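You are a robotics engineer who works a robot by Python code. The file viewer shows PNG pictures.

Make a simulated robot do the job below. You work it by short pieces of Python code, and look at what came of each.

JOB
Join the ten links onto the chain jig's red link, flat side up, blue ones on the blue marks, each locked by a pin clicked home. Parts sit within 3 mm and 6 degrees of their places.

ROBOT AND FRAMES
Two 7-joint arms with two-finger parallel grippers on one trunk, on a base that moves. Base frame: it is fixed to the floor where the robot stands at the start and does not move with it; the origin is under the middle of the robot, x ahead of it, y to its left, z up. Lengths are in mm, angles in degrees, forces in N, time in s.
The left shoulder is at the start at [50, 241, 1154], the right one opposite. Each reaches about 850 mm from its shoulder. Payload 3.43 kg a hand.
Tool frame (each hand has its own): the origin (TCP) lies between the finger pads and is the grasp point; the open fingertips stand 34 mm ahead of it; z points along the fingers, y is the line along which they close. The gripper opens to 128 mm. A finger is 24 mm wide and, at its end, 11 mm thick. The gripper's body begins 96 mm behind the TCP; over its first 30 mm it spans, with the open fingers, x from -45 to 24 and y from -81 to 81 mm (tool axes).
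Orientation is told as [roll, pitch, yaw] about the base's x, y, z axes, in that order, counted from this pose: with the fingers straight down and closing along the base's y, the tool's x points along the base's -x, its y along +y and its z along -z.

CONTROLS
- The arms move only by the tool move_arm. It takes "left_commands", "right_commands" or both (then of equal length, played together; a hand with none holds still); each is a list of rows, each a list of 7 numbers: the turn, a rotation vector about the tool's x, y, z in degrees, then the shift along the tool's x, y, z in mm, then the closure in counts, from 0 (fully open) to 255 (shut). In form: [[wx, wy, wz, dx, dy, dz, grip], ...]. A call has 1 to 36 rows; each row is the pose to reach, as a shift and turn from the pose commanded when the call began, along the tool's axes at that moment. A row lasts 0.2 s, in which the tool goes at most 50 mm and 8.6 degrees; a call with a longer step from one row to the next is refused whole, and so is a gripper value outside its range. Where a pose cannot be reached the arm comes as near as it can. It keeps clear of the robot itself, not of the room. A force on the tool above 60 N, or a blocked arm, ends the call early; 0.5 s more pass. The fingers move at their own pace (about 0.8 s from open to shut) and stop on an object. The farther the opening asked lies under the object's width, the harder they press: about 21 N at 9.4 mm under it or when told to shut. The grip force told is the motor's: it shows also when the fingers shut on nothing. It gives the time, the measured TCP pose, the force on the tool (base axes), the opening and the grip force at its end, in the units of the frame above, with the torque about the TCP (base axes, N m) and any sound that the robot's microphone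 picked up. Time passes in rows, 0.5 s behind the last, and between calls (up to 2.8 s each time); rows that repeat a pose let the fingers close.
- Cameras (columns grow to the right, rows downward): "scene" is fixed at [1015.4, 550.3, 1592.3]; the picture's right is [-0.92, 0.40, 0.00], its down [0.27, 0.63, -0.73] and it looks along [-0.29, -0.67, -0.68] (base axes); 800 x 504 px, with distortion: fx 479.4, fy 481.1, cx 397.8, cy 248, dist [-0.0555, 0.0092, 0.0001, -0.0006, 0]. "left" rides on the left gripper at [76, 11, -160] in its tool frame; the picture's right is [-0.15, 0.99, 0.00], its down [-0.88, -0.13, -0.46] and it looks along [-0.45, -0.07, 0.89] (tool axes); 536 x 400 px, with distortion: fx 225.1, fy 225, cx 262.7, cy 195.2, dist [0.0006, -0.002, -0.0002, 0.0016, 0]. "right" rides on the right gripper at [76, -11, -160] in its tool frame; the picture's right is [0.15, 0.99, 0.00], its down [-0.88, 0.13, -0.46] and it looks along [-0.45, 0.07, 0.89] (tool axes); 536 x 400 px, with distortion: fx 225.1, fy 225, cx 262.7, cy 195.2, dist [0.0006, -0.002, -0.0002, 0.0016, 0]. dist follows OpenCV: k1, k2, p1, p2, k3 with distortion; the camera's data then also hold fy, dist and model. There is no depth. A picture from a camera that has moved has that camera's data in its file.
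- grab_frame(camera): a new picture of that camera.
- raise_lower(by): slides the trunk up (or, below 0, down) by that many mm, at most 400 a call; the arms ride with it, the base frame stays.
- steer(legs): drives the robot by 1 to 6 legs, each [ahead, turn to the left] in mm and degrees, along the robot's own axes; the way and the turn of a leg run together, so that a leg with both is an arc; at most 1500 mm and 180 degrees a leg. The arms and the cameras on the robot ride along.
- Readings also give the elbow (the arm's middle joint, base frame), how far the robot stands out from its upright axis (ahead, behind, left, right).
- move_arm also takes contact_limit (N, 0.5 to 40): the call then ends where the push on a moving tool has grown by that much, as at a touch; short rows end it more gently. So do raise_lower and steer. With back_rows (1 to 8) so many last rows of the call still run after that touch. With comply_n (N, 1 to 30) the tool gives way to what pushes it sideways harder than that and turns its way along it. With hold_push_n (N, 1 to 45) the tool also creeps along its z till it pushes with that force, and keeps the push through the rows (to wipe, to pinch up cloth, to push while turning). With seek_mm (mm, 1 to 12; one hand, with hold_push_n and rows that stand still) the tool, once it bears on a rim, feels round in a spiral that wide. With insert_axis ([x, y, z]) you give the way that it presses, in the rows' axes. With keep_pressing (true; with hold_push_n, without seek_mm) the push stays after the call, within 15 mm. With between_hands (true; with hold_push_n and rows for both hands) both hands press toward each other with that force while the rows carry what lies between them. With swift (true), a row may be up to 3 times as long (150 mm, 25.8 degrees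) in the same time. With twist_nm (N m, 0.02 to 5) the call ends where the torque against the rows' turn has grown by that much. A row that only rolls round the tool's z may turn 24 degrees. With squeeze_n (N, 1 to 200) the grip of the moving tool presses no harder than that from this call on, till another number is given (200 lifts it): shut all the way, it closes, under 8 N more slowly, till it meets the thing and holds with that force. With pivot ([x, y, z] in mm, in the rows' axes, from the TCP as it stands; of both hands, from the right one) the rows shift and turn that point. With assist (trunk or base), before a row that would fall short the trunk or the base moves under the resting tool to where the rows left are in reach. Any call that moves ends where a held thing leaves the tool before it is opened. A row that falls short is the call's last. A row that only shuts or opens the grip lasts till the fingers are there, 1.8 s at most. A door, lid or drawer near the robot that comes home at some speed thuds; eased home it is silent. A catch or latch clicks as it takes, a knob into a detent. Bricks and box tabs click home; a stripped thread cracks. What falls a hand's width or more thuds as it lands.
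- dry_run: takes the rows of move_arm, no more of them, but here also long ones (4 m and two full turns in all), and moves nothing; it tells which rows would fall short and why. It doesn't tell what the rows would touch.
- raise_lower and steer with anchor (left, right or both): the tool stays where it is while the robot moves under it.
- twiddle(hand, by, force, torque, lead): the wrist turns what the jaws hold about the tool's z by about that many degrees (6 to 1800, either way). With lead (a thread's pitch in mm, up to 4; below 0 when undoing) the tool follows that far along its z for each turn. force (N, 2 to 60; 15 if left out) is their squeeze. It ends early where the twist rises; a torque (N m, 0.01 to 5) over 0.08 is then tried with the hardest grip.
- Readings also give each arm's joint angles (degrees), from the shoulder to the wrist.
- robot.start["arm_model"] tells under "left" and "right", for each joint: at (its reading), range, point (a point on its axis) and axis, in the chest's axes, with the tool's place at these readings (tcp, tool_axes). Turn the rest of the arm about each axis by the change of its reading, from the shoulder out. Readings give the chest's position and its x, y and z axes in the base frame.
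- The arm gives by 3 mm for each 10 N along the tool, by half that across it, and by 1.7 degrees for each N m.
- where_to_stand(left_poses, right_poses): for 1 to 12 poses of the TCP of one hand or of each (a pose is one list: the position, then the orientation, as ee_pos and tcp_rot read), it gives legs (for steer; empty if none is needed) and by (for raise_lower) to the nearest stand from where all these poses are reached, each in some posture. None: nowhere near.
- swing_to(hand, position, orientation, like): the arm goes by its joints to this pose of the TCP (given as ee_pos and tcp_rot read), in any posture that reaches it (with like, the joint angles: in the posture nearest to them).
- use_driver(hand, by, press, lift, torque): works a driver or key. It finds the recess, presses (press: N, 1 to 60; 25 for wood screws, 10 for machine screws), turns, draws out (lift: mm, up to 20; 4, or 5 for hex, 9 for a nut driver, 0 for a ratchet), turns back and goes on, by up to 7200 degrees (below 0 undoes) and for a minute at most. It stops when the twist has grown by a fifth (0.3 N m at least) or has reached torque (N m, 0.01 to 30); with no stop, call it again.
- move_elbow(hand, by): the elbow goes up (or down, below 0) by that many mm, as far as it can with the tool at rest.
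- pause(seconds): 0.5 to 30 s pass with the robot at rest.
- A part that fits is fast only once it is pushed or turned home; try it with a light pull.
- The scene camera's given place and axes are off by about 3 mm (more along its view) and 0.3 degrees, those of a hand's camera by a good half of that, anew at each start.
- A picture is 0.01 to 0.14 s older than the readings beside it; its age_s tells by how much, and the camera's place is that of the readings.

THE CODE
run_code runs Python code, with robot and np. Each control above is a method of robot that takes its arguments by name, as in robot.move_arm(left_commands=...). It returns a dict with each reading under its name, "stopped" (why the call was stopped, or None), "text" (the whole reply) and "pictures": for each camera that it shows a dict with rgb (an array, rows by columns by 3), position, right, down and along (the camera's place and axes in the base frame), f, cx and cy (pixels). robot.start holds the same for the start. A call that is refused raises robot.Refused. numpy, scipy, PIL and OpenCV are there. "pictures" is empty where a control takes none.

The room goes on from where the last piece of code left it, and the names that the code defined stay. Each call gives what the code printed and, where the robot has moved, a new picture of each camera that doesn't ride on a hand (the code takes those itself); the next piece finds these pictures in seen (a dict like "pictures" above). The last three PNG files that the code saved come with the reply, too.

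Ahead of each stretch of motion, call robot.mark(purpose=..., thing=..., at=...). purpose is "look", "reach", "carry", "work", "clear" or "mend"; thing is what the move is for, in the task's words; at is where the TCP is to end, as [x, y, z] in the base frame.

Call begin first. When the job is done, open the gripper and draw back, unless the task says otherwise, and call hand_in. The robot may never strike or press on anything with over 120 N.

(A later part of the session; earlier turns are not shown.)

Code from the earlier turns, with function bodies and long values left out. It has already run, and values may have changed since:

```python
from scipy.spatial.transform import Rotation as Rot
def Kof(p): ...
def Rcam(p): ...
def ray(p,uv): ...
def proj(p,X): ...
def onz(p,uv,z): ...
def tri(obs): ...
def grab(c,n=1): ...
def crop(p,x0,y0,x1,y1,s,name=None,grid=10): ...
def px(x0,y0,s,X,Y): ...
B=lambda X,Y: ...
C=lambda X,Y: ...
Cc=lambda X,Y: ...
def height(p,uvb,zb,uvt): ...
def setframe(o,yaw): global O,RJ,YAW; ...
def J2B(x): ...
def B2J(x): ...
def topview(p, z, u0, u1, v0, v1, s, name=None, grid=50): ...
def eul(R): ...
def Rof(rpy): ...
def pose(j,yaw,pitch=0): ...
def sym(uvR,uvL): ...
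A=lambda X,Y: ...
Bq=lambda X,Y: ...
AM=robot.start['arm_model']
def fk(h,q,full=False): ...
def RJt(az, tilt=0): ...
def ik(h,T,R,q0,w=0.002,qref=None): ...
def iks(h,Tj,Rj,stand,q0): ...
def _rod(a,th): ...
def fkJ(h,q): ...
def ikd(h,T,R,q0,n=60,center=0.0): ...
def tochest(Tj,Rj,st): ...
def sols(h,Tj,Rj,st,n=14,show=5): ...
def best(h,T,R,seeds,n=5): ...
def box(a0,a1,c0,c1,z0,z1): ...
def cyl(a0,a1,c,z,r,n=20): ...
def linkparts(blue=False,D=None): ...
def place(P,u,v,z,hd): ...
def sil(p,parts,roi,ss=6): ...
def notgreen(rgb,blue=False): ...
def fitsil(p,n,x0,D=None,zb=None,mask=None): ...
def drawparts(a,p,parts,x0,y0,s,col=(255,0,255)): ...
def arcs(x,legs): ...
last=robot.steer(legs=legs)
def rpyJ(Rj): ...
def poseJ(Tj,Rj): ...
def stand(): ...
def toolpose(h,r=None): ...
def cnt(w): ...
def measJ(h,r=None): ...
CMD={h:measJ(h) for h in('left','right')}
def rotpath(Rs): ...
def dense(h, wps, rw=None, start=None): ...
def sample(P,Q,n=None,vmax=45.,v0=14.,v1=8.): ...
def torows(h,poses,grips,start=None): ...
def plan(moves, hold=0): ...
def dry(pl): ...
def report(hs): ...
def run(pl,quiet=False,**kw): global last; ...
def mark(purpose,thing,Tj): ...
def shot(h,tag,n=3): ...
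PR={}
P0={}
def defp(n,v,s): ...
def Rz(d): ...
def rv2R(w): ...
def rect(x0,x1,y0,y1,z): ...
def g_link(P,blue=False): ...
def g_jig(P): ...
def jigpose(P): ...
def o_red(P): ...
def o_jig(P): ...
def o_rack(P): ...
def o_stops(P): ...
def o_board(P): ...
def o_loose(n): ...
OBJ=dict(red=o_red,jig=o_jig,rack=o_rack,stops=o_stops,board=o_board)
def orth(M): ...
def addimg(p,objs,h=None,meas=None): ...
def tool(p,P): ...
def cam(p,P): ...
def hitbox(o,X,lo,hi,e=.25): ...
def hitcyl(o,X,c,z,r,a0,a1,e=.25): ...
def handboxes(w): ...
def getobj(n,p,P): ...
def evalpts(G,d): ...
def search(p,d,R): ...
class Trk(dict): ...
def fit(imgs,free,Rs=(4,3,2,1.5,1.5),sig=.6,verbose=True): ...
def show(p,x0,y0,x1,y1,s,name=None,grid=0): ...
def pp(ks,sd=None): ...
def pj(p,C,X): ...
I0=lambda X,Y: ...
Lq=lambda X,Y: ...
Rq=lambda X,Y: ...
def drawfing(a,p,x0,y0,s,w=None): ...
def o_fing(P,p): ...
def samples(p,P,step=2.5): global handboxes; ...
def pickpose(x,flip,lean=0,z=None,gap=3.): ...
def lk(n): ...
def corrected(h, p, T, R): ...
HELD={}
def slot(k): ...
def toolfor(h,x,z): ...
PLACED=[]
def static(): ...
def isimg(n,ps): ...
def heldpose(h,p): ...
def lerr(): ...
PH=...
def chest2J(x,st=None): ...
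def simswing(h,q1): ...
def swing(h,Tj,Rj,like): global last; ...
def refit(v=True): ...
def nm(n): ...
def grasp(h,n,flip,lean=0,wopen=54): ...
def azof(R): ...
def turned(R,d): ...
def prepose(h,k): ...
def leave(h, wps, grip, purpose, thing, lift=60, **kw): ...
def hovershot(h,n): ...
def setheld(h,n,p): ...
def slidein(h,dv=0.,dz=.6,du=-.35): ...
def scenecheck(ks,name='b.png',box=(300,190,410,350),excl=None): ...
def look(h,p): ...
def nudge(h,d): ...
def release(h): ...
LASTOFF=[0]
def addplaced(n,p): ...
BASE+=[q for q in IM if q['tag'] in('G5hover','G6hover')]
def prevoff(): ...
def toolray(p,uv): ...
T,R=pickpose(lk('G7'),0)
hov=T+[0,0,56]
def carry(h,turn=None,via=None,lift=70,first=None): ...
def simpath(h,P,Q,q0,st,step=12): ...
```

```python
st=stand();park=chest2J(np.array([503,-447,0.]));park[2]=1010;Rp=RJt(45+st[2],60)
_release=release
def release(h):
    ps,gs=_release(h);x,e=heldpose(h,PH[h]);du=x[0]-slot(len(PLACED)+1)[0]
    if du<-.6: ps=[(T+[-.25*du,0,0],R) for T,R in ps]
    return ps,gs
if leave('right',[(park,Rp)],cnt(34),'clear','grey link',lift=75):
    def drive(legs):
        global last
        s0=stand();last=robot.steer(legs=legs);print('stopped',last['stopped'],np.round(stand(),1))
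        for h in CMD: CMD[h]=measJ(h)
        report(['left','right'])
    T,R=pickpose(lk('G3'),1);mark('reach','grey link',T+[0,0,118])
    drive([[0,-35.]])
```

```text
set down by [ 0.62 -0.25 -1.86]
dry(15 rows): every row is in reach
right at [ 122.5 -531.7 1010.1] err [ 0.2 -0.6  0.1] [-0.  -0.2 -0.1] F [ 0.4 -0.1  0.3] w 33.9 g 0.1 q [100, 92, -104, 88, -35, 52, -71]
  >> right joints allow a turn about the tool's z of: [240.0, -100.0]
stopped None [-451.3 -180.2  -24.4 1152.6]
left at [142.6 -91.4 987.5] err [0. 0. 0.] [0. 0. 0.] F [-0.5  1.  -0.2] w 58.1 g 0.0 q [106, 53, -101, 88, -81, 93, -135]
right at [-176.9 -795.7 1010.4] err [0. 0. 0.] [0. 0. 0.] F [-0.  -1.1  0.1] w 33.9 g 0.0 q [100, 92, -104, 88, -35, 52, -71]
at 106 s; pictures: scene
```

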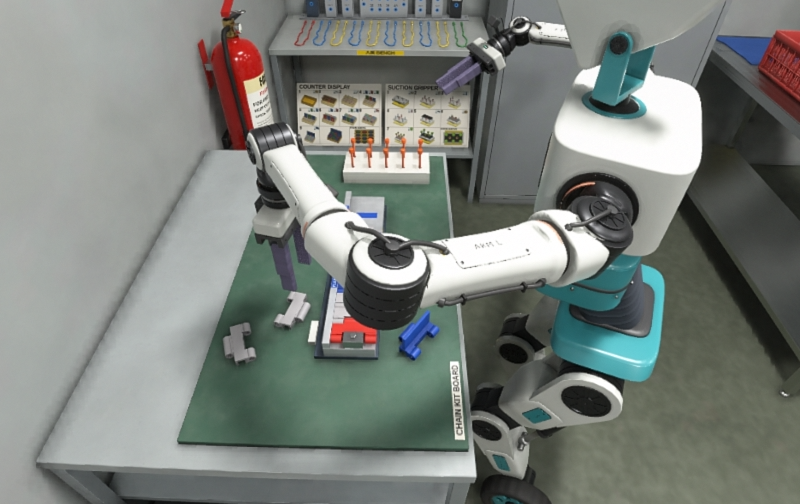

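```python
T,R=pickpose(lk('G3'),1);hov=T+[0,0,48]
pl=plan({'left':dict(wps=[(hov,R)])})
if 'every row' in dry(pl):
    mark('reach','grey link',hov);run(pl);p=hovershot('left','G3');show(p,0,0,536,260,2,'b.png')
    if grasp('left','G3',1) and carry('left',lift=100): show(PH['left'],130,40,420,260,3.5,'a.png')
```

```text
dry(4 rows): every row is in reach
left at [142.2 -93.8 914.2] err [-1.2  0.4 -1.3] [ 0.1 -0.2  0.2] F [-1.1 -0.3  0.3] w 58.1 g 0.0 q [99, 54, -103, 90, -85, 84, -134]
  >> left joints allow a turn about the tool's z of: [30.0, -310.0]
n 938 medres 0.31
G3u=166.70 G3v=-99.92 G3h=-13.80
left at [145.5 -95.3 866. ] err [-0.3 -0.6 -2.7] [0.3 0.2 0.2] F [1.  0.5 0.8] w 40.7 g 21.1 q [93, 52, -104, 87, -87, 79, -135]
  >> left joints allow a turn about the tool's z of: [30.0, -310.0]
n 737 medres 0.30
in hand [-23.42   0.    35.35]
dry(18 rows): every row is in reach
left at [  34.3 -371.9  907.4] err [-0.3  0.3  1.4] [ 0.1 -0.1 -0.1] F [-0.6 -0.9  0.4] w 40.7 g 21.1 q [98, 10, -106, 72, -78, 79, -5]
  >> left joints allow a turn about the tool's z of: [160.0, -180.0]
G3Hx=-0.74 G3Hy=0.14 G3Hz=0.12 G3Hr=-0.02 G3Hp=-0.07 G3Hw=0.37
held off [ -4.19 -18.96   6.  ] [-0.13 -0.13 90.44] L1 [-0.29  0.45 -0.09]; L2 [-0.21  1.53 -0.39]; L3 [0.46 2.31 0.4 ]; L4 [ 0.33  2.34 -0.12]; L5 [-0.2   3.8  -0.04]; L6 [ 0.17  3.35 -0.34]; L7 [0.   3.15 0.  ];
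at 113 s; pictures: scene, b.png, a.png
```

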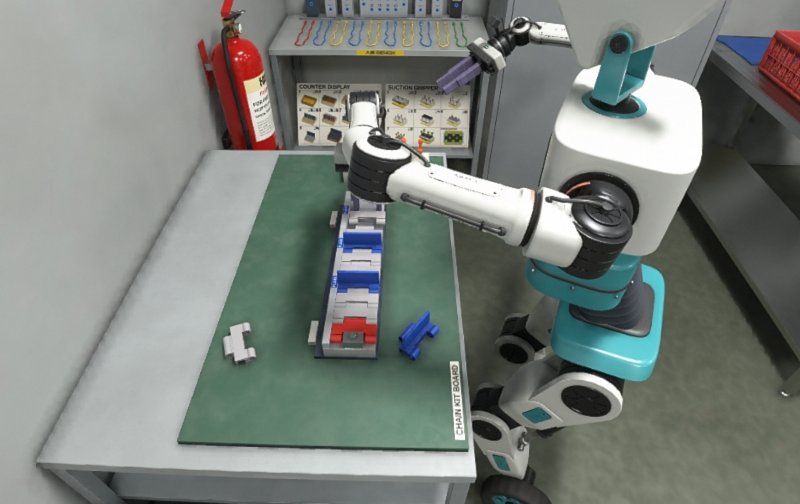

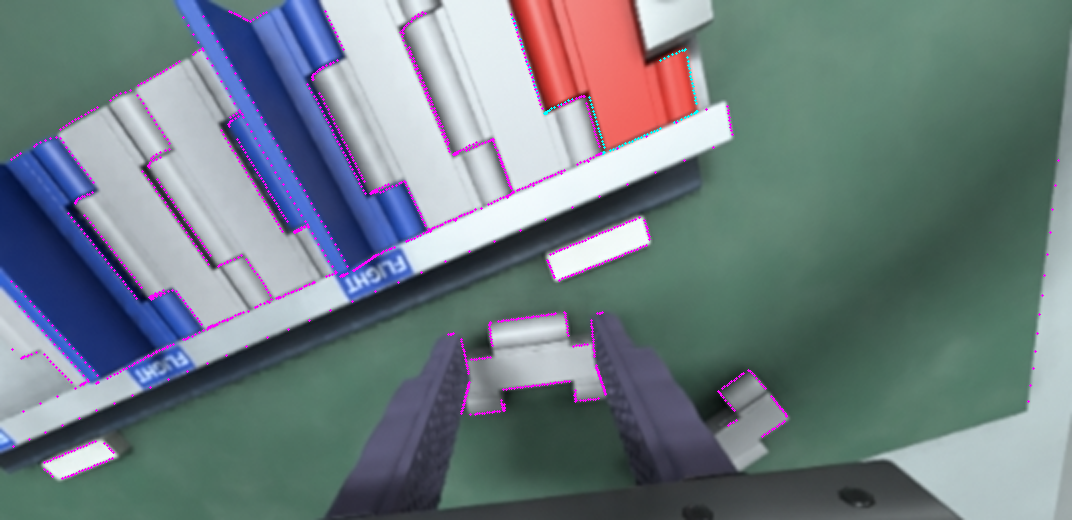

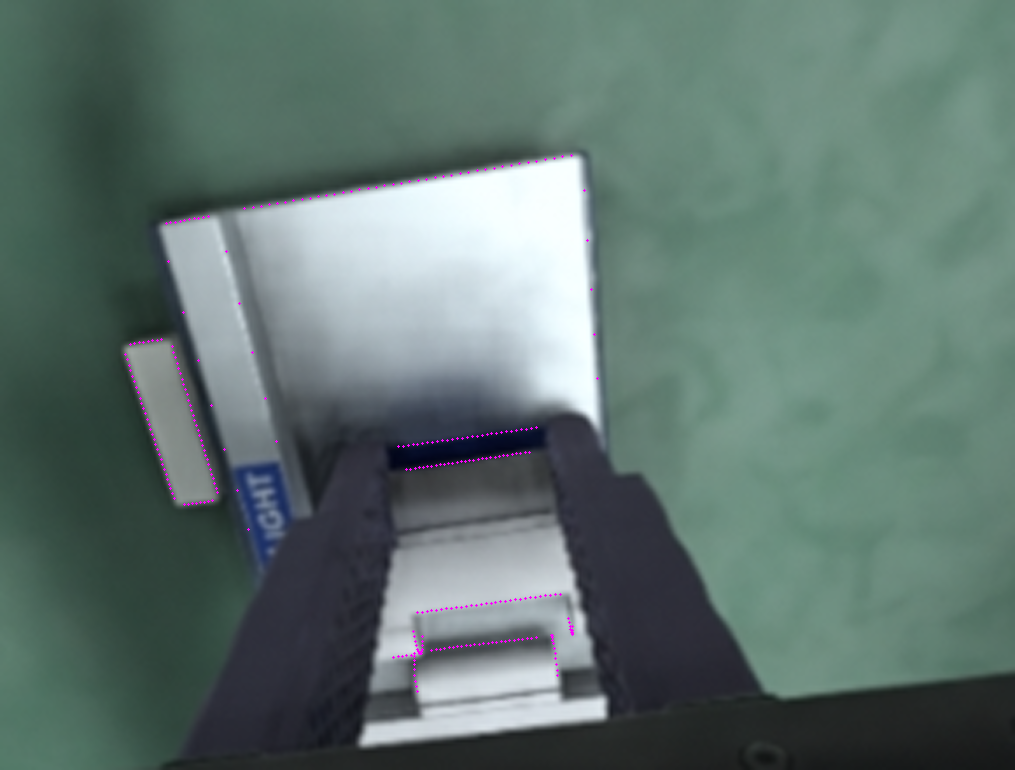

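```python
def prevfit(p):
    k=len(PLACED);fit([p],lambda s:s in('L%du'%k,'L%dv'%k),Rs=(2,1.5,1.5),verbose=False);print('prev',(np.array(lk('L%d'%k))-slot(k)).round(2))
prevfit(PH['left'])
slidein('left',dv=np.clip(prevoff(),2.2,3.8)-.5,du=-.3);show(PH['left'],130,40,420,260,3.5,'a.png');
```

```text
prev [-0.05  3.6   0.  ]
STOP stopped in row 5 (left hand): the force on the tool changed by as much as was asked; the commanded pose now lies on the row's line, as far along as the tool got
left at [  37.  -364.2  904. ] err [0. 0. 0.] [0. 0. 0.] F [-1.8 -4.   0.4] w 40.7 g 20.8 q [98, 11, -106, 74, -78, 78, -6]
  >> left joints allow a turn about the tool's z of: [160.0, -180.0] | stopped in row 5 (left hand): the force on the tool changed by as much as was asked; the commanded pose now lies on the row's line, as far along as the tool got
G3Hx=-0.71 G3Hy=0.29 G3Hz=0.14 G3Hr=-0.02 G3Hp=-0.06 G3Hw=0.53
held off [ -1.31 -11.24   2.39] [ 0.21  0.11 90.  ] L1 [-0.29  0.45 -0.09]; L2 [-0.21  1.53 -0.39]; L3 [0.46 2.31 0.4 ]; L4 [ 0.33  2.34 -0.12]; L5 [-0.2   3.8  -0.04]; L6 [ 0.17  3.35 -0.34]; L7 [-0.05  3.6   0.  ];
at 115 s; pictures: scene, a.png
```

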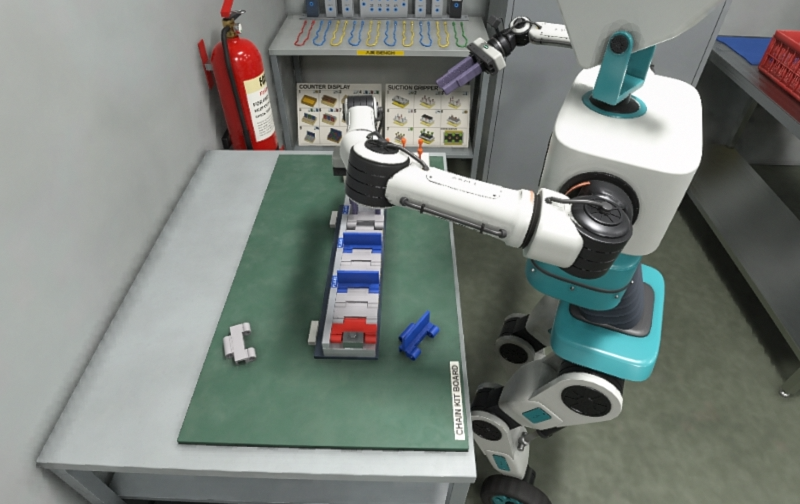

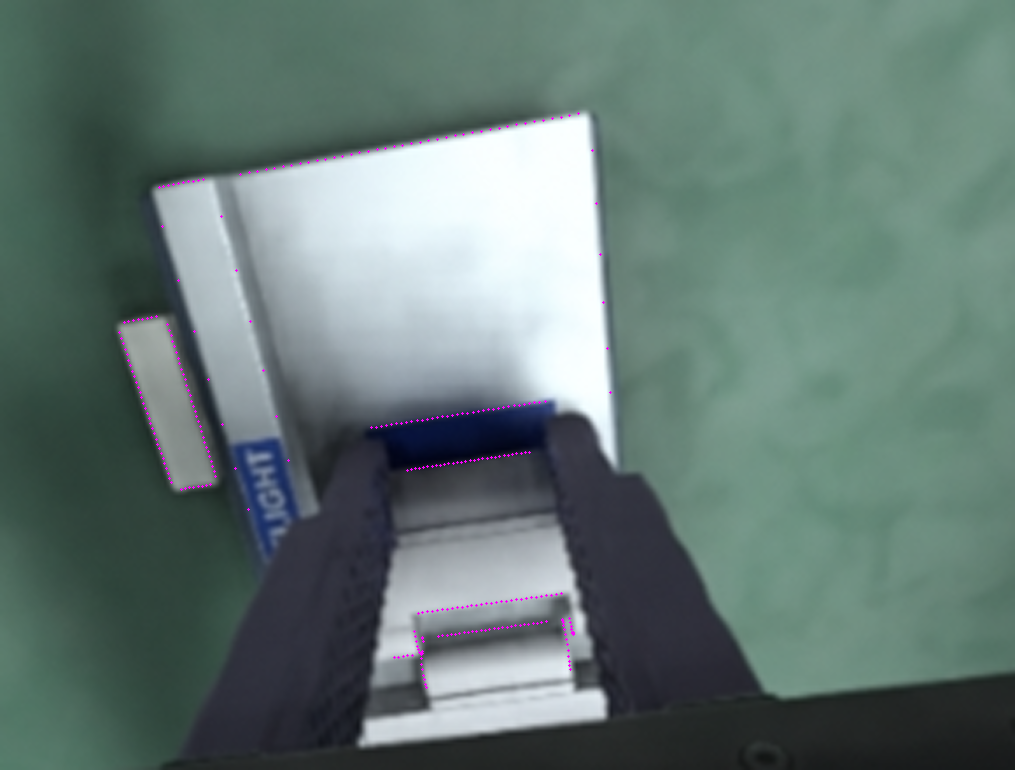

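```python
p=PH['left'];prevfit(p)
Tc,Rc=CMD['left']
x,e=heldpose('left',p);off=x-np.r_[slot(8)[:2],PR['zj']];T=Tc+[-off[0]+.1,3.6-off[1],.7-off[2]]
pl=plan({'left':dict(wps=[(Tc+[.6,-2,0],Rc),([T[0]+.2,Tc[1]-1.5,Tc[2]],Rc),(T+[.1,-4,.4],Rc),(T,Rc)],rw=0,vmax=4,v0=2,v1=1.5)})
ps,gs=pl['left'];ps=[(Tc+[.6,-2,0],Rc),(np.array([T[0]+.2,Tc[1]-1.8,Tc[2]]),Rc)]+[(T+[.15,dv,dz],Rc) for dv,dz in((-13.5,1.2),(-10,1),(-6,.6),(-3,.3),(-1,0),(0,0))]
mark('mend','grey link',T);run({'left':(ps,[255.]*len(ps))},contact_limit=8)
p=shot('left','in8b');addimg(p,static()+['G3held']);PH['left']=p;look('left',p);show(PH['left'],130,40,420,260,3.5,'a.png');
```

```text
prev [0.03 1.35 0.  ]
left at [  38.3 -350.2  900.9] err [-0.3 -0.9 -1.4] [-0.  -0.1  0.1] F [-2.1 -1.3  2.8] w 40.7 g 20.9 q [98, 14, -106, 77, -79, 78, -6]
  >> left joints allow a turn about the tool's z of: [160.0, -180.0]
G3Hx=-0.42 G3Hy=-0.20 G3Hz=-0.03 G3Hr=-0.01 G3Hp=-0.02 G3Hw=0.20
held off [0.46 3.65 1.09] [ 0.05  0.14 89.78] L1 [-0.29  0.45 -0.09]; L2 [-0.21  1.53 -0.39]; L3 [0.46 2.31 0.4 ]; L4 [ 0.33  2.34 -0.12]; L5 [-0.2   3.8  -0.04]; L6 [ 0.17  3.35 -0.34]; L7 [0.03 1.35 0.  ];
at 117 s; pictures: scene, a.png
```

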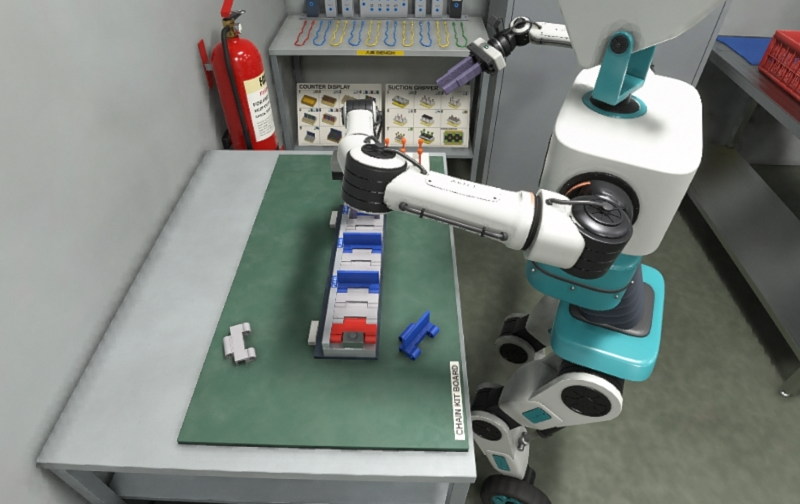

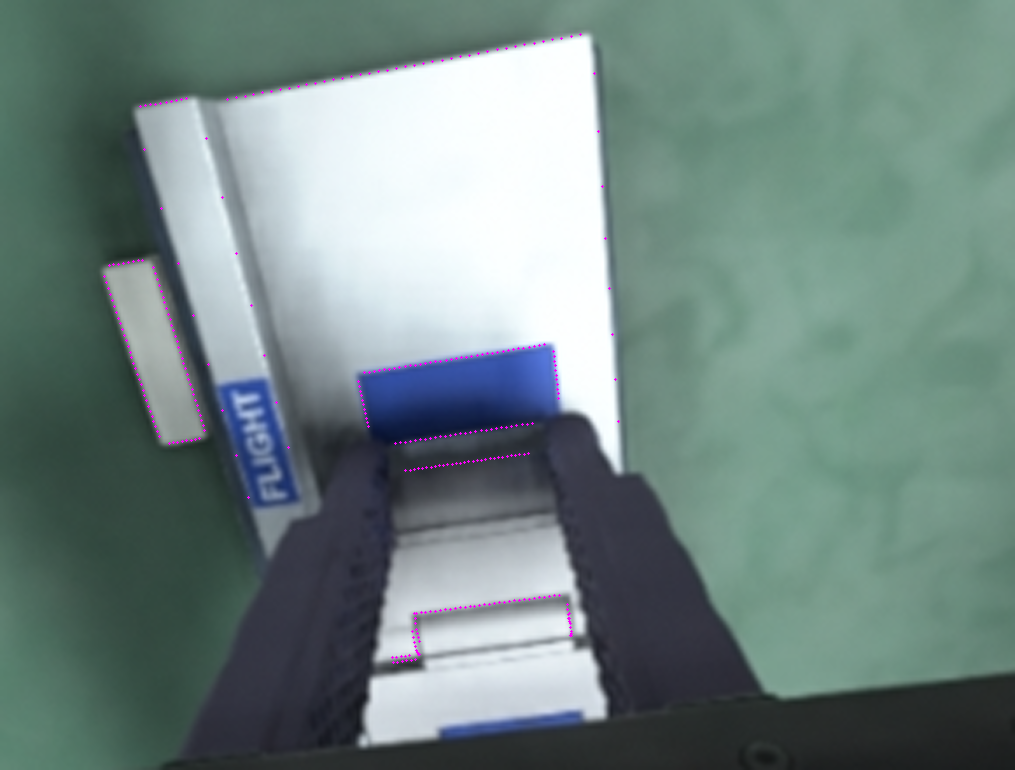

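```python
for c,v in zip('uvh',slot(7)+[0,4.2,0]): PR['L7'+c]=v
def release(h):
    p=PH[h];k=len(PLACED)+1;x,e=heldpose(h,p);off=x-np.r_[slot(k)[:2],PR['zj']];F=RJ.T@np.array(last[h+'_wrist_force'])
    want=prevoff()-.2;d=np.array([-.6*off[0]+.15*min(0,F[0]+.7),np.clip(.6*(want-off[1]),-.25,1.5),-off[2]+.5 if F[2]<1.5 else .2]);Tc,Rc=CMD[h];T=Tc+d;print('set down by',d.round(2));LASTOFF[0]=off[1]+d[1]
    return [(T,Rc),(T,Rc)],[255.,cnt(51)]
T,R=pickpose(lk('B2'),1);hov=T+[0,0,62]
if leave('left',[(hov+[10,-25,48],turned(R,-6)),(hov,R)],cnt(58),'reach','blue link',lift=80):
    p=hovershot('left','B2');show(p,0,0,536,260,2,'b.png')
    if grasp('left','B2',1) and carry('left',lift=100,via=np.array([-40,-240,972.])): show(PH['left'],130,40,420,260,3.5,'a.png')
```

```text
set down by [-0.48  0.21  0.2 ]
dry(14 rows): every row is in reach
left at [-58.8 -53.9 927.1] err [-0.  -0.6 -2.4] [-0.   0.1 -0. ] F [ 0.8 -0.1 -0.1] w 57.8 g 0.1 q [115, 74, -115, 138, -86, 84, 51]
  >> left joints allow a turn about the tool's z of: [220.0, -120.0]
n 614 medres 0.28
B2u=-77.87 B2v=-39.47 B2h=144.84
left at [-57.3 -51.5 869.6] err [ 0.7  0.6 -1.3] [0.4 0.3 0.4] F [ 0.8  0.  -0.1] w 41.1 g 21.4 q [106, 73, -120, 137, -97, 77, 53]
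  >> left joints allow a turn about the tool's z of: [220.0, -120.0]
n 461 medres 0.36
in hand [-22.86   0.    38.35]
dry(14 rows): every row is in reach
left at [  33.7 -407.8  904.2] err [-1.   1.9 -4.5] [-0.1 -0.   0.4] F [0.3 0.7 0.4] w 41.1 g 20.9 q [97, 2, -104, 61, -77, 81, -8]
  >> left joints allow a turn about the tool's z of: [160.0, -180.0]
B2Hx=0.12 B2Hy=0.00 B2Hz=0.01 B2Hr=-0.01 B2Hp=-0.06 B2Hw=0.19
held off [ -3.67 -16.25   0.1 ] [-0.09  0.15 90.65] L1 [-0.29  0.45 -0.09]; L2 [-0.21  1.53 -0.39]; L3 [0.46 2.31 0.4 ]; L4 [ 0.33  2.34 -0.12]; L5 [-0.2   3.8  -0.04]; L6 [ 0.17  3.35 -0.34]; L7 [0.  4.2 0. ]; L8 [0.   3.86 0.  ];
at 126 s; pictures: scene, b.png, a.png
```

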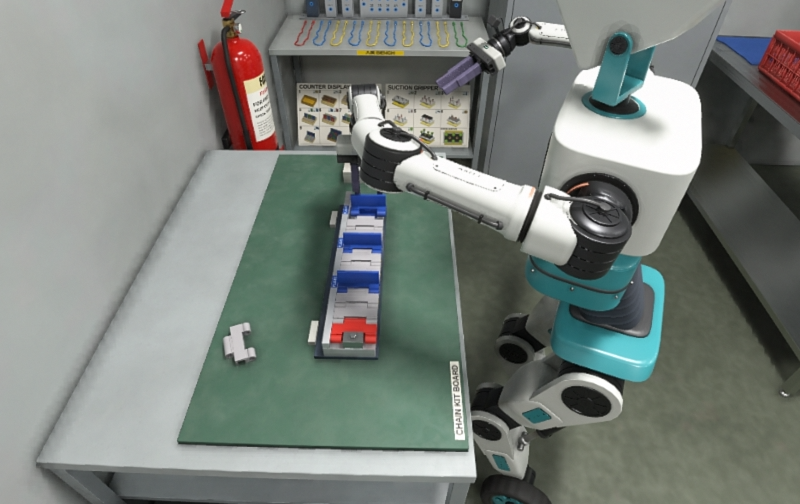

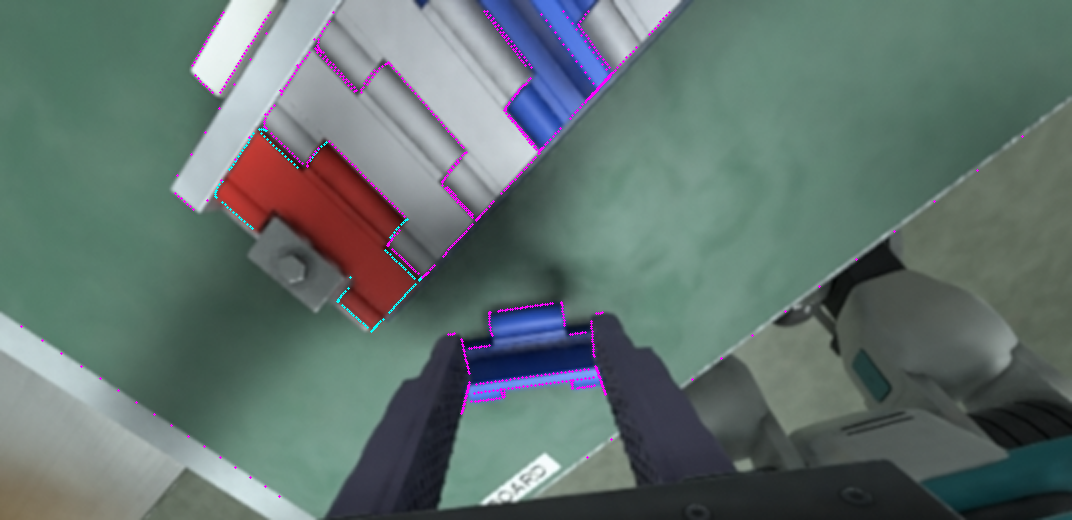

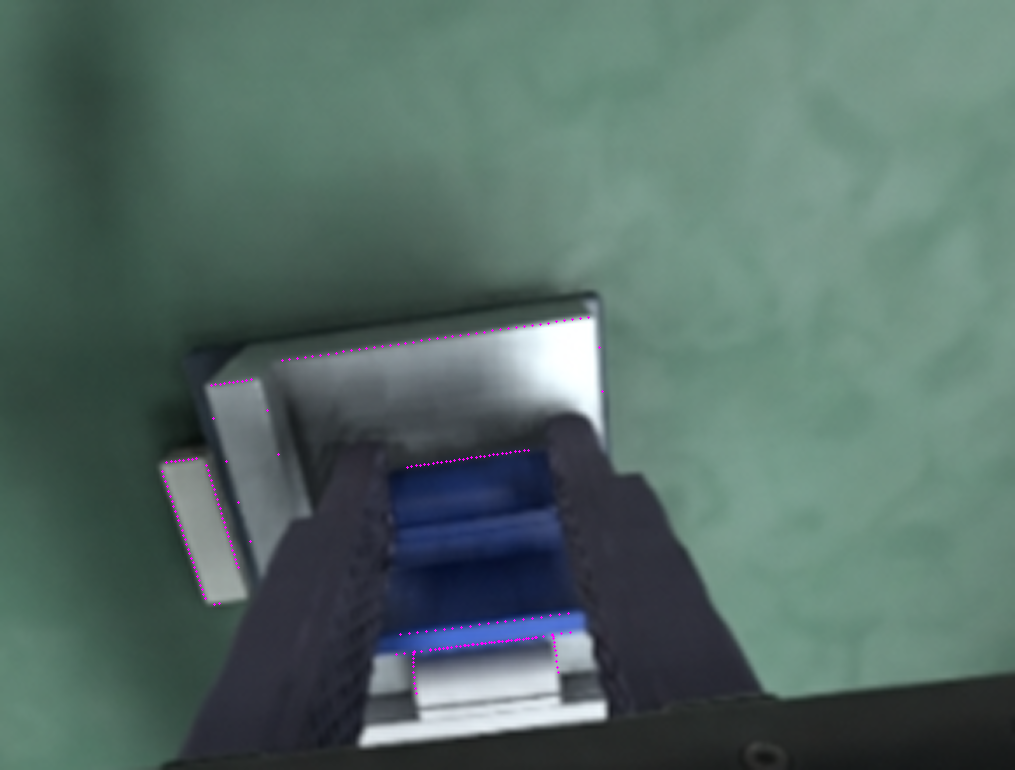

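```python
def slidein(h,dv=0.,dz=.8,du=.0):
    p=PH[h];n=HELD[h][0];k=len(PLACED)+1
    T,R=corrected(h,p,*toolfor(h,slot(k),PR['zj']));T=T+[du,dv,dz]
    dz_=Rot.from_matrix(R@CMD[h][1].T).as_rotvec();R=rv2R(np.degrees(dz_)*[.5,.5,1])@CMD[h][1];Tc=CMD[h][0];v0=Tc[1]-T[1]
    ps=[(np.array([Tc[0]+.7*(T[0]-Tc[0]),Tc[1]+.5,T[2]+1.5]),R)]+[(T+[a,b,c],R) for a,b,c in((.6,max(v0+1.5,-18),1.2),(.6,-15.5,1),(.5,-12,.8),(.2,-8,.5),(0,-4.5,.3),(0,-1.5,0),(0,0,0))]
    mark('carry',nm(n),T);run({h:(ps,[255.]*len(ps))},contact_limit=10)
    p=shot(h,'in%d'%k);addimg(p,static()+[n+'held']);PH[h]=p;look(h,p)
slidein('left',dv=3.5,dz=.3);show(PH['left'],130,40,420,260,3.5,'a.png');
```

```text
left at [  37.9 -390.1  905.5] err [-0.2 -0.1 -3.3] [0.1 0.3 0.6] F [-3.5 -1.2 -0.5] w 41.1 g 21.6 q [97, 5, -104, 65, -77, 81, -8]
  >> left joints allow a turn about the tool's z of: [160.0, -190.0]
B2Hx=-0.06 B2Hy=-0.00 B2Hz=-0.02 B2Hr=-0.01 B2Hp=-0.04 B2Hw=0.11
held off [0.1  1.46 2.14] [ 0.21 -0.07 90.01] L1 [-0.29  0.45 -0.09]; L2 [-0.21  1.53 -0.39]; L3 [0.46 2.31 0.4 ]; L4 [ 0.33  2.34 -0.12]; L5 [-0.2   3.8  -0.04]; L6 [ 0.17  3.35 -0.34]; L7 [0.  4.2 0. ]; L8 [0.   3.86 0.  ];
at 128 s; pictures: scene, a.png
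```

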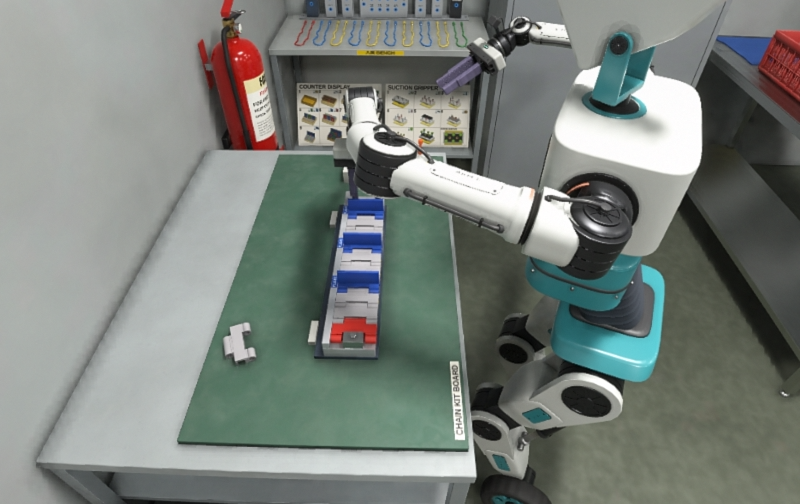

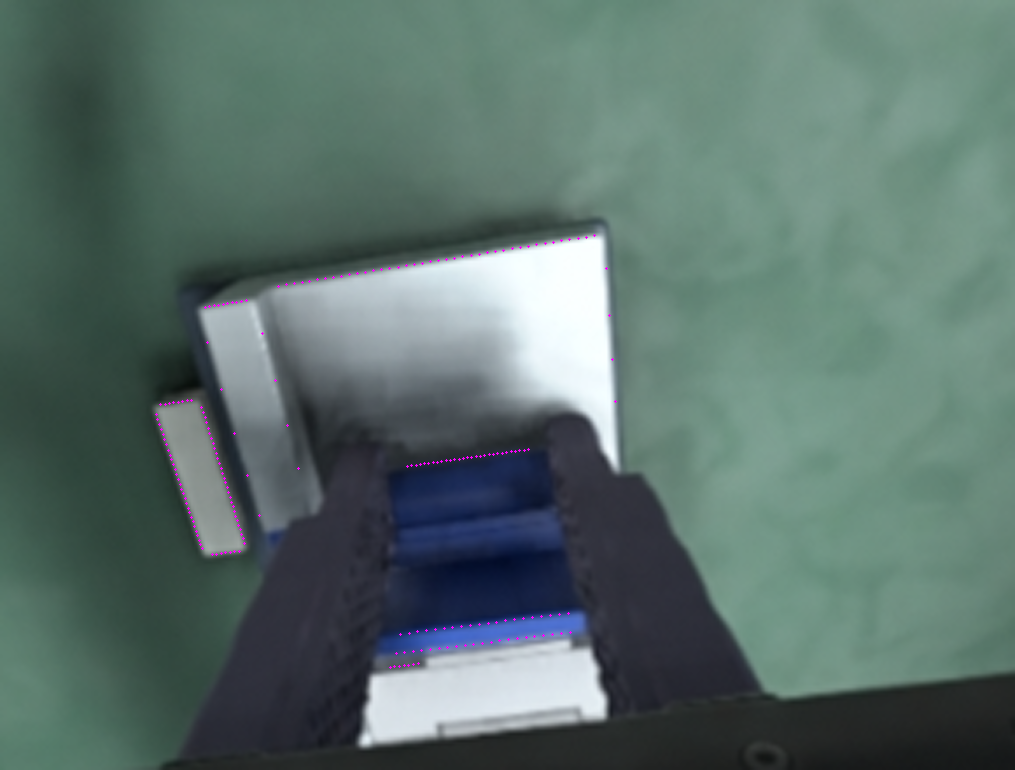

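```python
nudge('left',[-.5,2.3,-1.7]);show(PH['left'],200,180,330,260,8,'a.png');s=scenecheck(range(1,9),box=(320,185,400,345))
```

```text
left at [  36.9 -387.7  906. ] err [-0.7  0.  -1.1] [0.1 0.2 0.6] F [-3.1 -1.6  0.2] w 41.1 g 20.9 q [97, 6, -105, 66, -78, 81, -8]
  >> left joints allow a turn about the tool's z of: [160.0, -180.0]
B2Hx=0.02 B2Hy=0.00 B2Hz=-0.01 B2Hr=-0.01 B2Hp=-0.05 B2Hw=0.15
held off [-0.06  4.16  2.07] [ 0.23 -0.14 90.06] L1 [-0.29  0.45 -0.09]; L2 [-0.21  1.53 -0.39]; L3 [0.46 2.31 0.4 ]; L4 [ 0.33  2.34 -0.12]; L5 [-0.2   3.8  -0.04]; L6 [ 0.17  3.35 -0.34]; L7 [0.  4.2 0. ]; L8 [0.   3.86 0.  ]; 
n 504 medres 0.17
L1 [0.14 0.89 0.07]; L2 [-0.31  1.19 -0.23]; L3 [0.7  1.83 0.54]; L4 [-0.62  3.04  0.1 ]; L5 [-0.07  2.68  0.49]; L6 [1.01 4.45 0.4 ]; L7 [-0.91  5.15 -0.03]; L8 [ 0.07  4.81 -0.1 ];
at 129 s; pictures: scene, a.png, b.png
```

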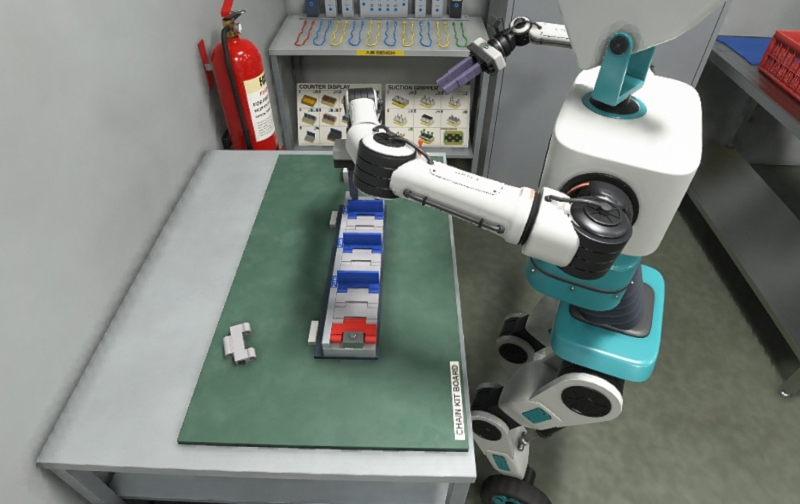

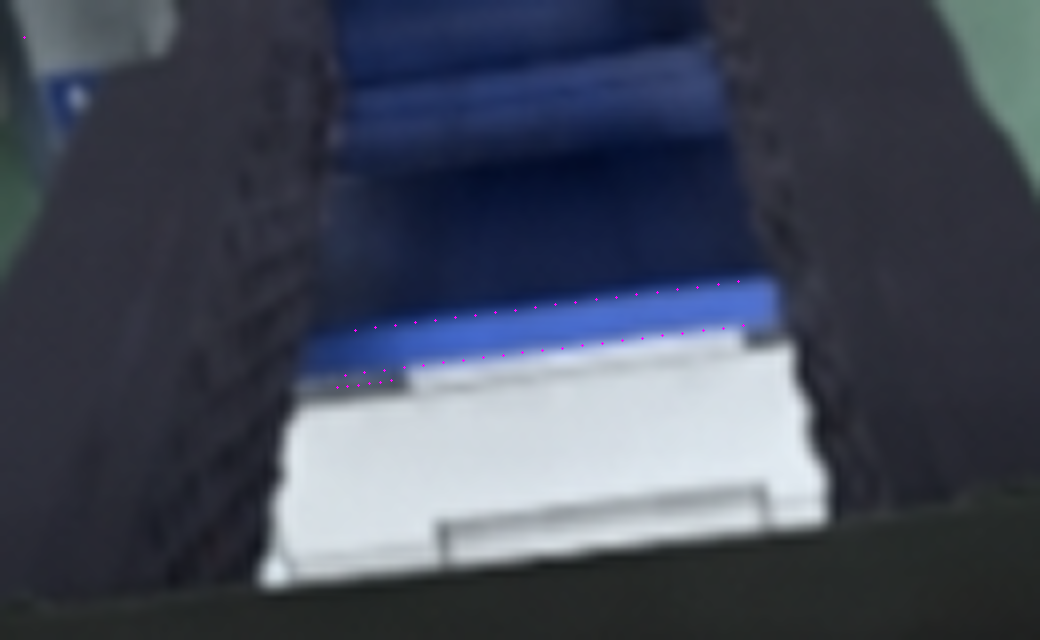

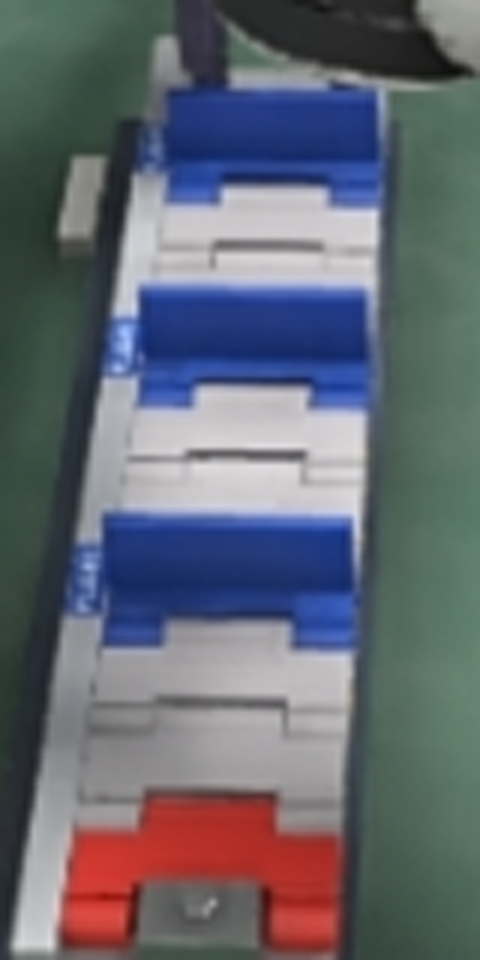

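```python
for k,dv in((7,4.7),(8,4.9),(6,4.2)):
    for c,v in zip('uvh',slot(k)+[0,dv,0]): PR['L%d%s'%(k,c)]=v;P0['L%d%s'%(k,c)]=v
def prepose(h,k):
    T,R=toolfor(h,slot(k),PR['zj']);return T+[-2.5,-21,8],R
T,R=pickpose(lk('G2'),1);hov=T+[0,0,50]
if leave('left',[(hov+[-20,-30,50],turned(R,-10)),(hov,R)],cnt(58),'reach','grey link',lift=78):
    p=hovershot('left','G2');show(p,0,0,536,260,2,'b.png')
    if grasp('left','G2',1) and carry('left',lift=100,via=np.array([175,-330,968.])): show(PH['left'],130,40,420,260,3.5,'a.png')
```

```text
set down by [-0.32  0.32 -1.57]
dry(20 rows): every row is in reach
left at [278.2  -1.6 915.1] err [-2.6  4.4 -2.4] [-0.  -0.2  0.3] F [0.4 0.3 0.6] w 57.9 g 0.1 q [98, 42, -112, 42, -74, 83, 44]
  >> left joints allow a turn about the tool's z of: [210.0, -130.0]
n 189 medres 0.13
G2u=258.26 G2v=-14.26 G2h=-157.98
left at [282.9  -4.3 867.6] err [ 0.2  4.8 -2.2] [-0.1  0.1  0.5] F [ 0.4  0.9 -0.3] w 41.2 g 21.0 q [92, 39, -111, 36, -73, 80, 42]
  >> left joints allow a turn about the tool's z of: [210.0, -130.0]
n 88 medres 0.20
in hand [-25.16   0.    36.8 ]
dry(19 rows): every row is in reach
left at [  38.7 -451.2  907.5] err [ 4.  -0.8 -2.6] [-0.2 -0.1  0.3] F [-0.  -0.4 -0.5] w 41.2 g 20.9 q [95, -9, -105, 44, -75, 83, -14]
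  >> left joints allow a turn about the tool's z of: [150.0, -190.0]
G2Hx=-0.05 G2Hy=0.14 G2Hz=0.12 G2Hr=-0.00 G2Hp=-0.04 G2Hw=0.10
held off [ -0.63 -18.17   5.39] [-0.04  0.23 90.5 ] L1 [-0.29  0.45 -0.09]; L2 [-0.21  1.53 -0.39]; L3 [0.46 2.31 0.4 ]; L4 [ 0.33  2.34 -0.12]; L5 [-0.2   3.8  -0.04]; L6 [0.  4.2 0. ]; L7 [0.  4.7 0. ]; L8 [0.  4.9 0. ]; L9 [0.   4.48 0.  ];
at 140 s; pictures: scene, b.png, a.png
```

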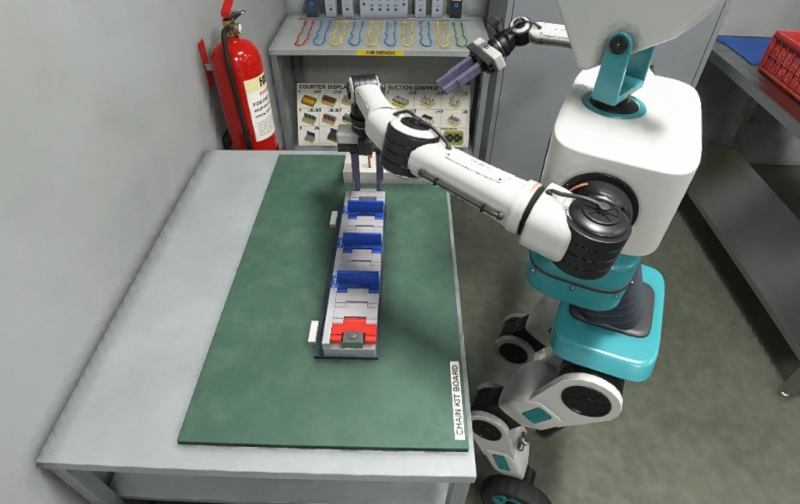

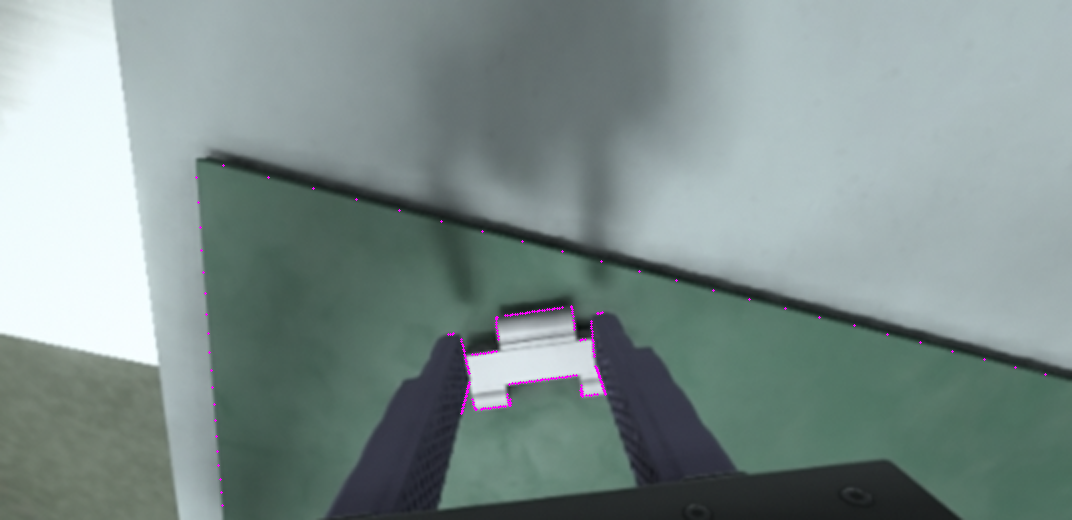

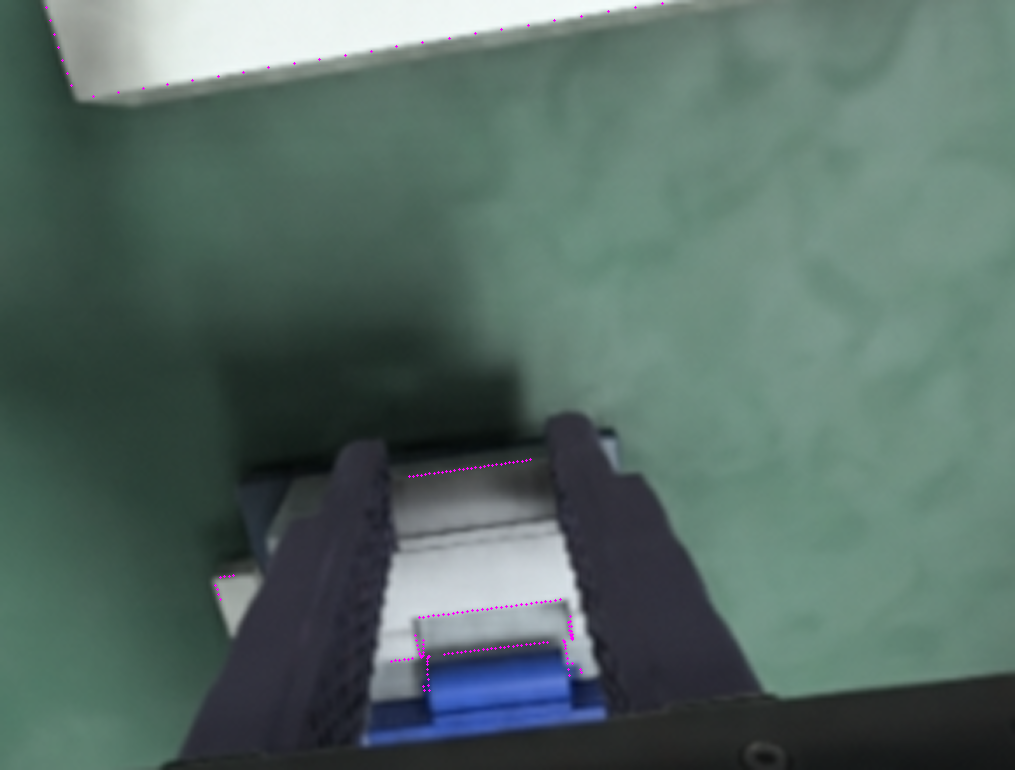

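```python
p=PH['left'];crop(p,225,195,320,260,10,'a.png',0)
s=grab('scene',4);addimg(s,['red','jig','stops']+['L%d'%k for k in range(1,10)]+['tmp'],'scene')
OBJ['tmp']=lambda P:OBJ['G2held'](P,p)
keep=dict(PR);fit([s,p],lambda n:isimg(n,[p]) or n.startswith('G2H') or n in('L9u','L9v','L9h'),Rs=(2,1.5,1.5));x,e=heldpose('left',p);print((x-np.r_[slot(10)[:2],PR['zj']]).round(2),e);lerr()
show(s,335,175,400,230,14,'b.png');
```

```text
n 706 medres 0.22
[ -0.52 -18.3    5.32] [-0.05  0.2  90.56]
L1 [-0.29  0.45 -0.09]; L2 [-0.21  1.53 -0.39]; L3 [0.46 2.31 0.4 ]; L4 [ 0.33  2.34 -0.12]; L5 [-0.2   3.8  -0.04]; L6 [0.  4.2 0. ]; L7 [0.  4.7 0. ]; L8 [0.  4.9 0. ]; L9 [0.72 6.27 0.15];
at 140 s; pictures: a.png, b.png
```

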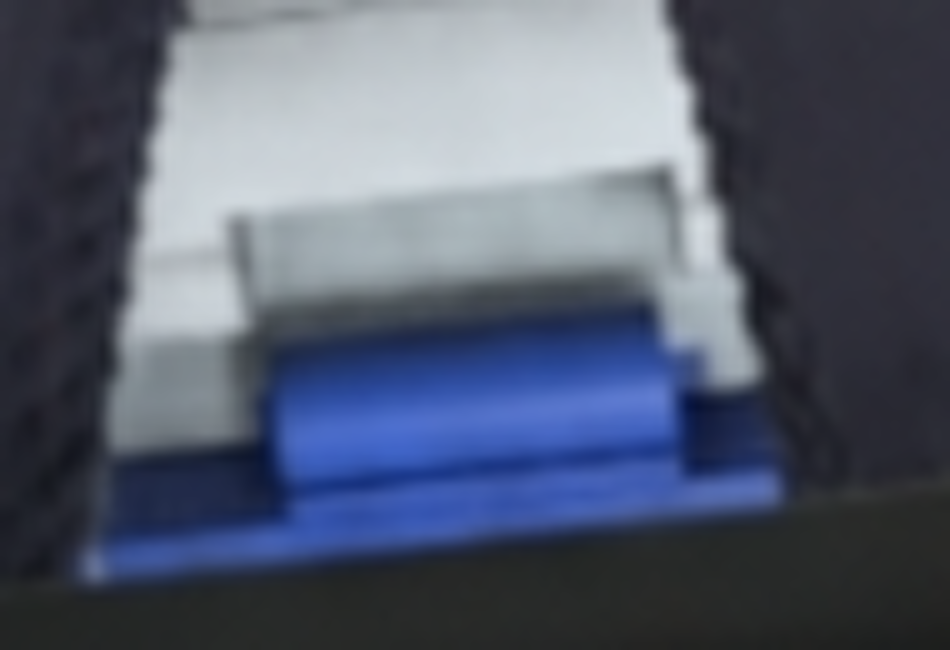

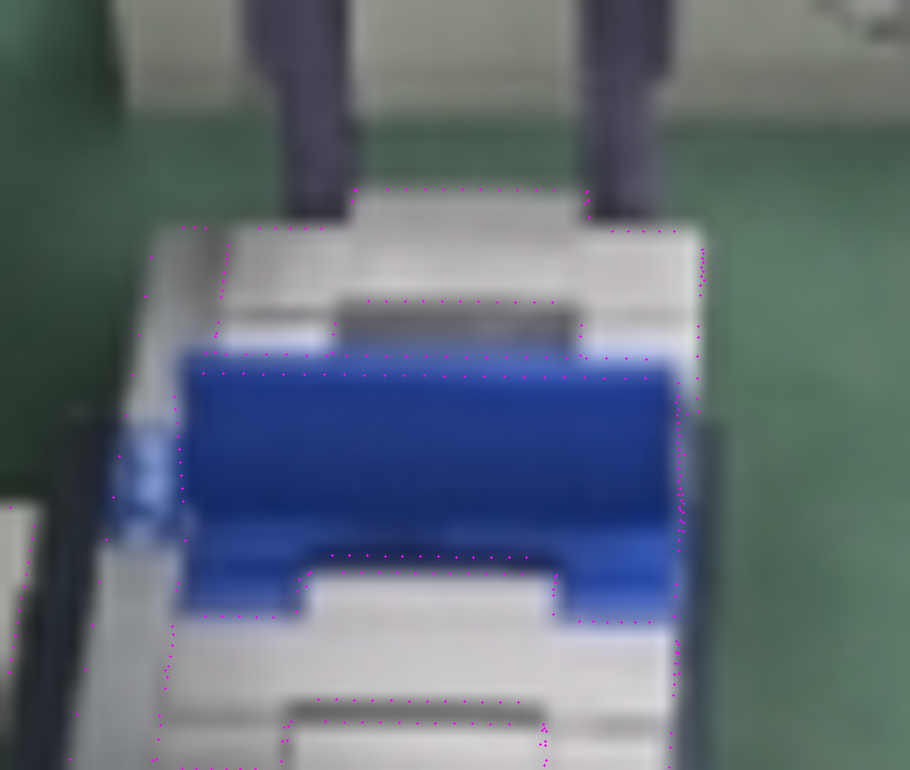

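```python
for c,v in zip('uvh',slot(9)+[0,5.8,0]): PR['L9'+c]=v;P0['L9'+c]=v
slidein('left',dv=5.6,dz=.5,du=-.2);p=PH['left'];show(p,200,150,340,260,7,'a.png')
s=grab('scene',4);addimg(s,['red','jig','stops']+['L%d'%k for k in range(1,10)]+['tmp'],'scene')
keep=dict(PR);fit([s,p],lambda n:isimg(n,[p]) or n.startswith('G2H') or n in('L9u','L9v','L9h'),Rs=(2,1.5,1.5));x,e=heldpose('left',p);print((x-np.r_[slot(10)[:2],PR['zj']]).round(2),e);lerr()
show(s,335,175,400,230,10,'b.png');
```

```text
left at [  36.  -426.5  903.5] err [ 1.2  0.2 -1.7] [ 0.2 -0.   0.5] F [ 1.  -0.5  0.1] w 41.2 g 20.7 q [96, -3, -106, 54, -76, 82, -11]
  >> left joints allow a turn about the tool's z of: [160.0, -190.0]
G2Hx=0.23 G2Hy=-0.00 G2Hz=0.07 G2Hr=0.00 G2Hp=-0.03 G2Hw=0.03
held off [-1.95  6.92  0.63] [ 0.02 -0.25 89.99] L1 [-0.29  0.45 -0.09]; L2 [-0.21  1.53 -0.39]; L3 [0.46 2.31 0.4 ]; L4 [ 0.33  2.34 -0.12]; L5 [-0.2   3.8  -0.04]; L6 [0.  4.2 0. ]; L7 [0.  4.7 0. ]; L8 [0.  4.9 0. ]; L9 [0.  5.8 0. ]; 
n 706 medres 0.22
[-2.04  6.9   0.91] [ 0.04 -0.26 90.11]
L1 [-0.29  0.45 -0.09]; L2 [-0.21  1.53 -0.39]; L3 [0.46 2.31 0.4 ]; L4 [ 0.33  2.34 -0.12]; L5 [-0.2   3.8  -0.04]; L6 [0.  4.2 0. ]; L7 [0.  4.7 0. ]; L8 [0.  4.9 0. ]; L9 [-0.32  6.83 -0.43];
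at 142 s; pictures: scene, a.png, b.png
```

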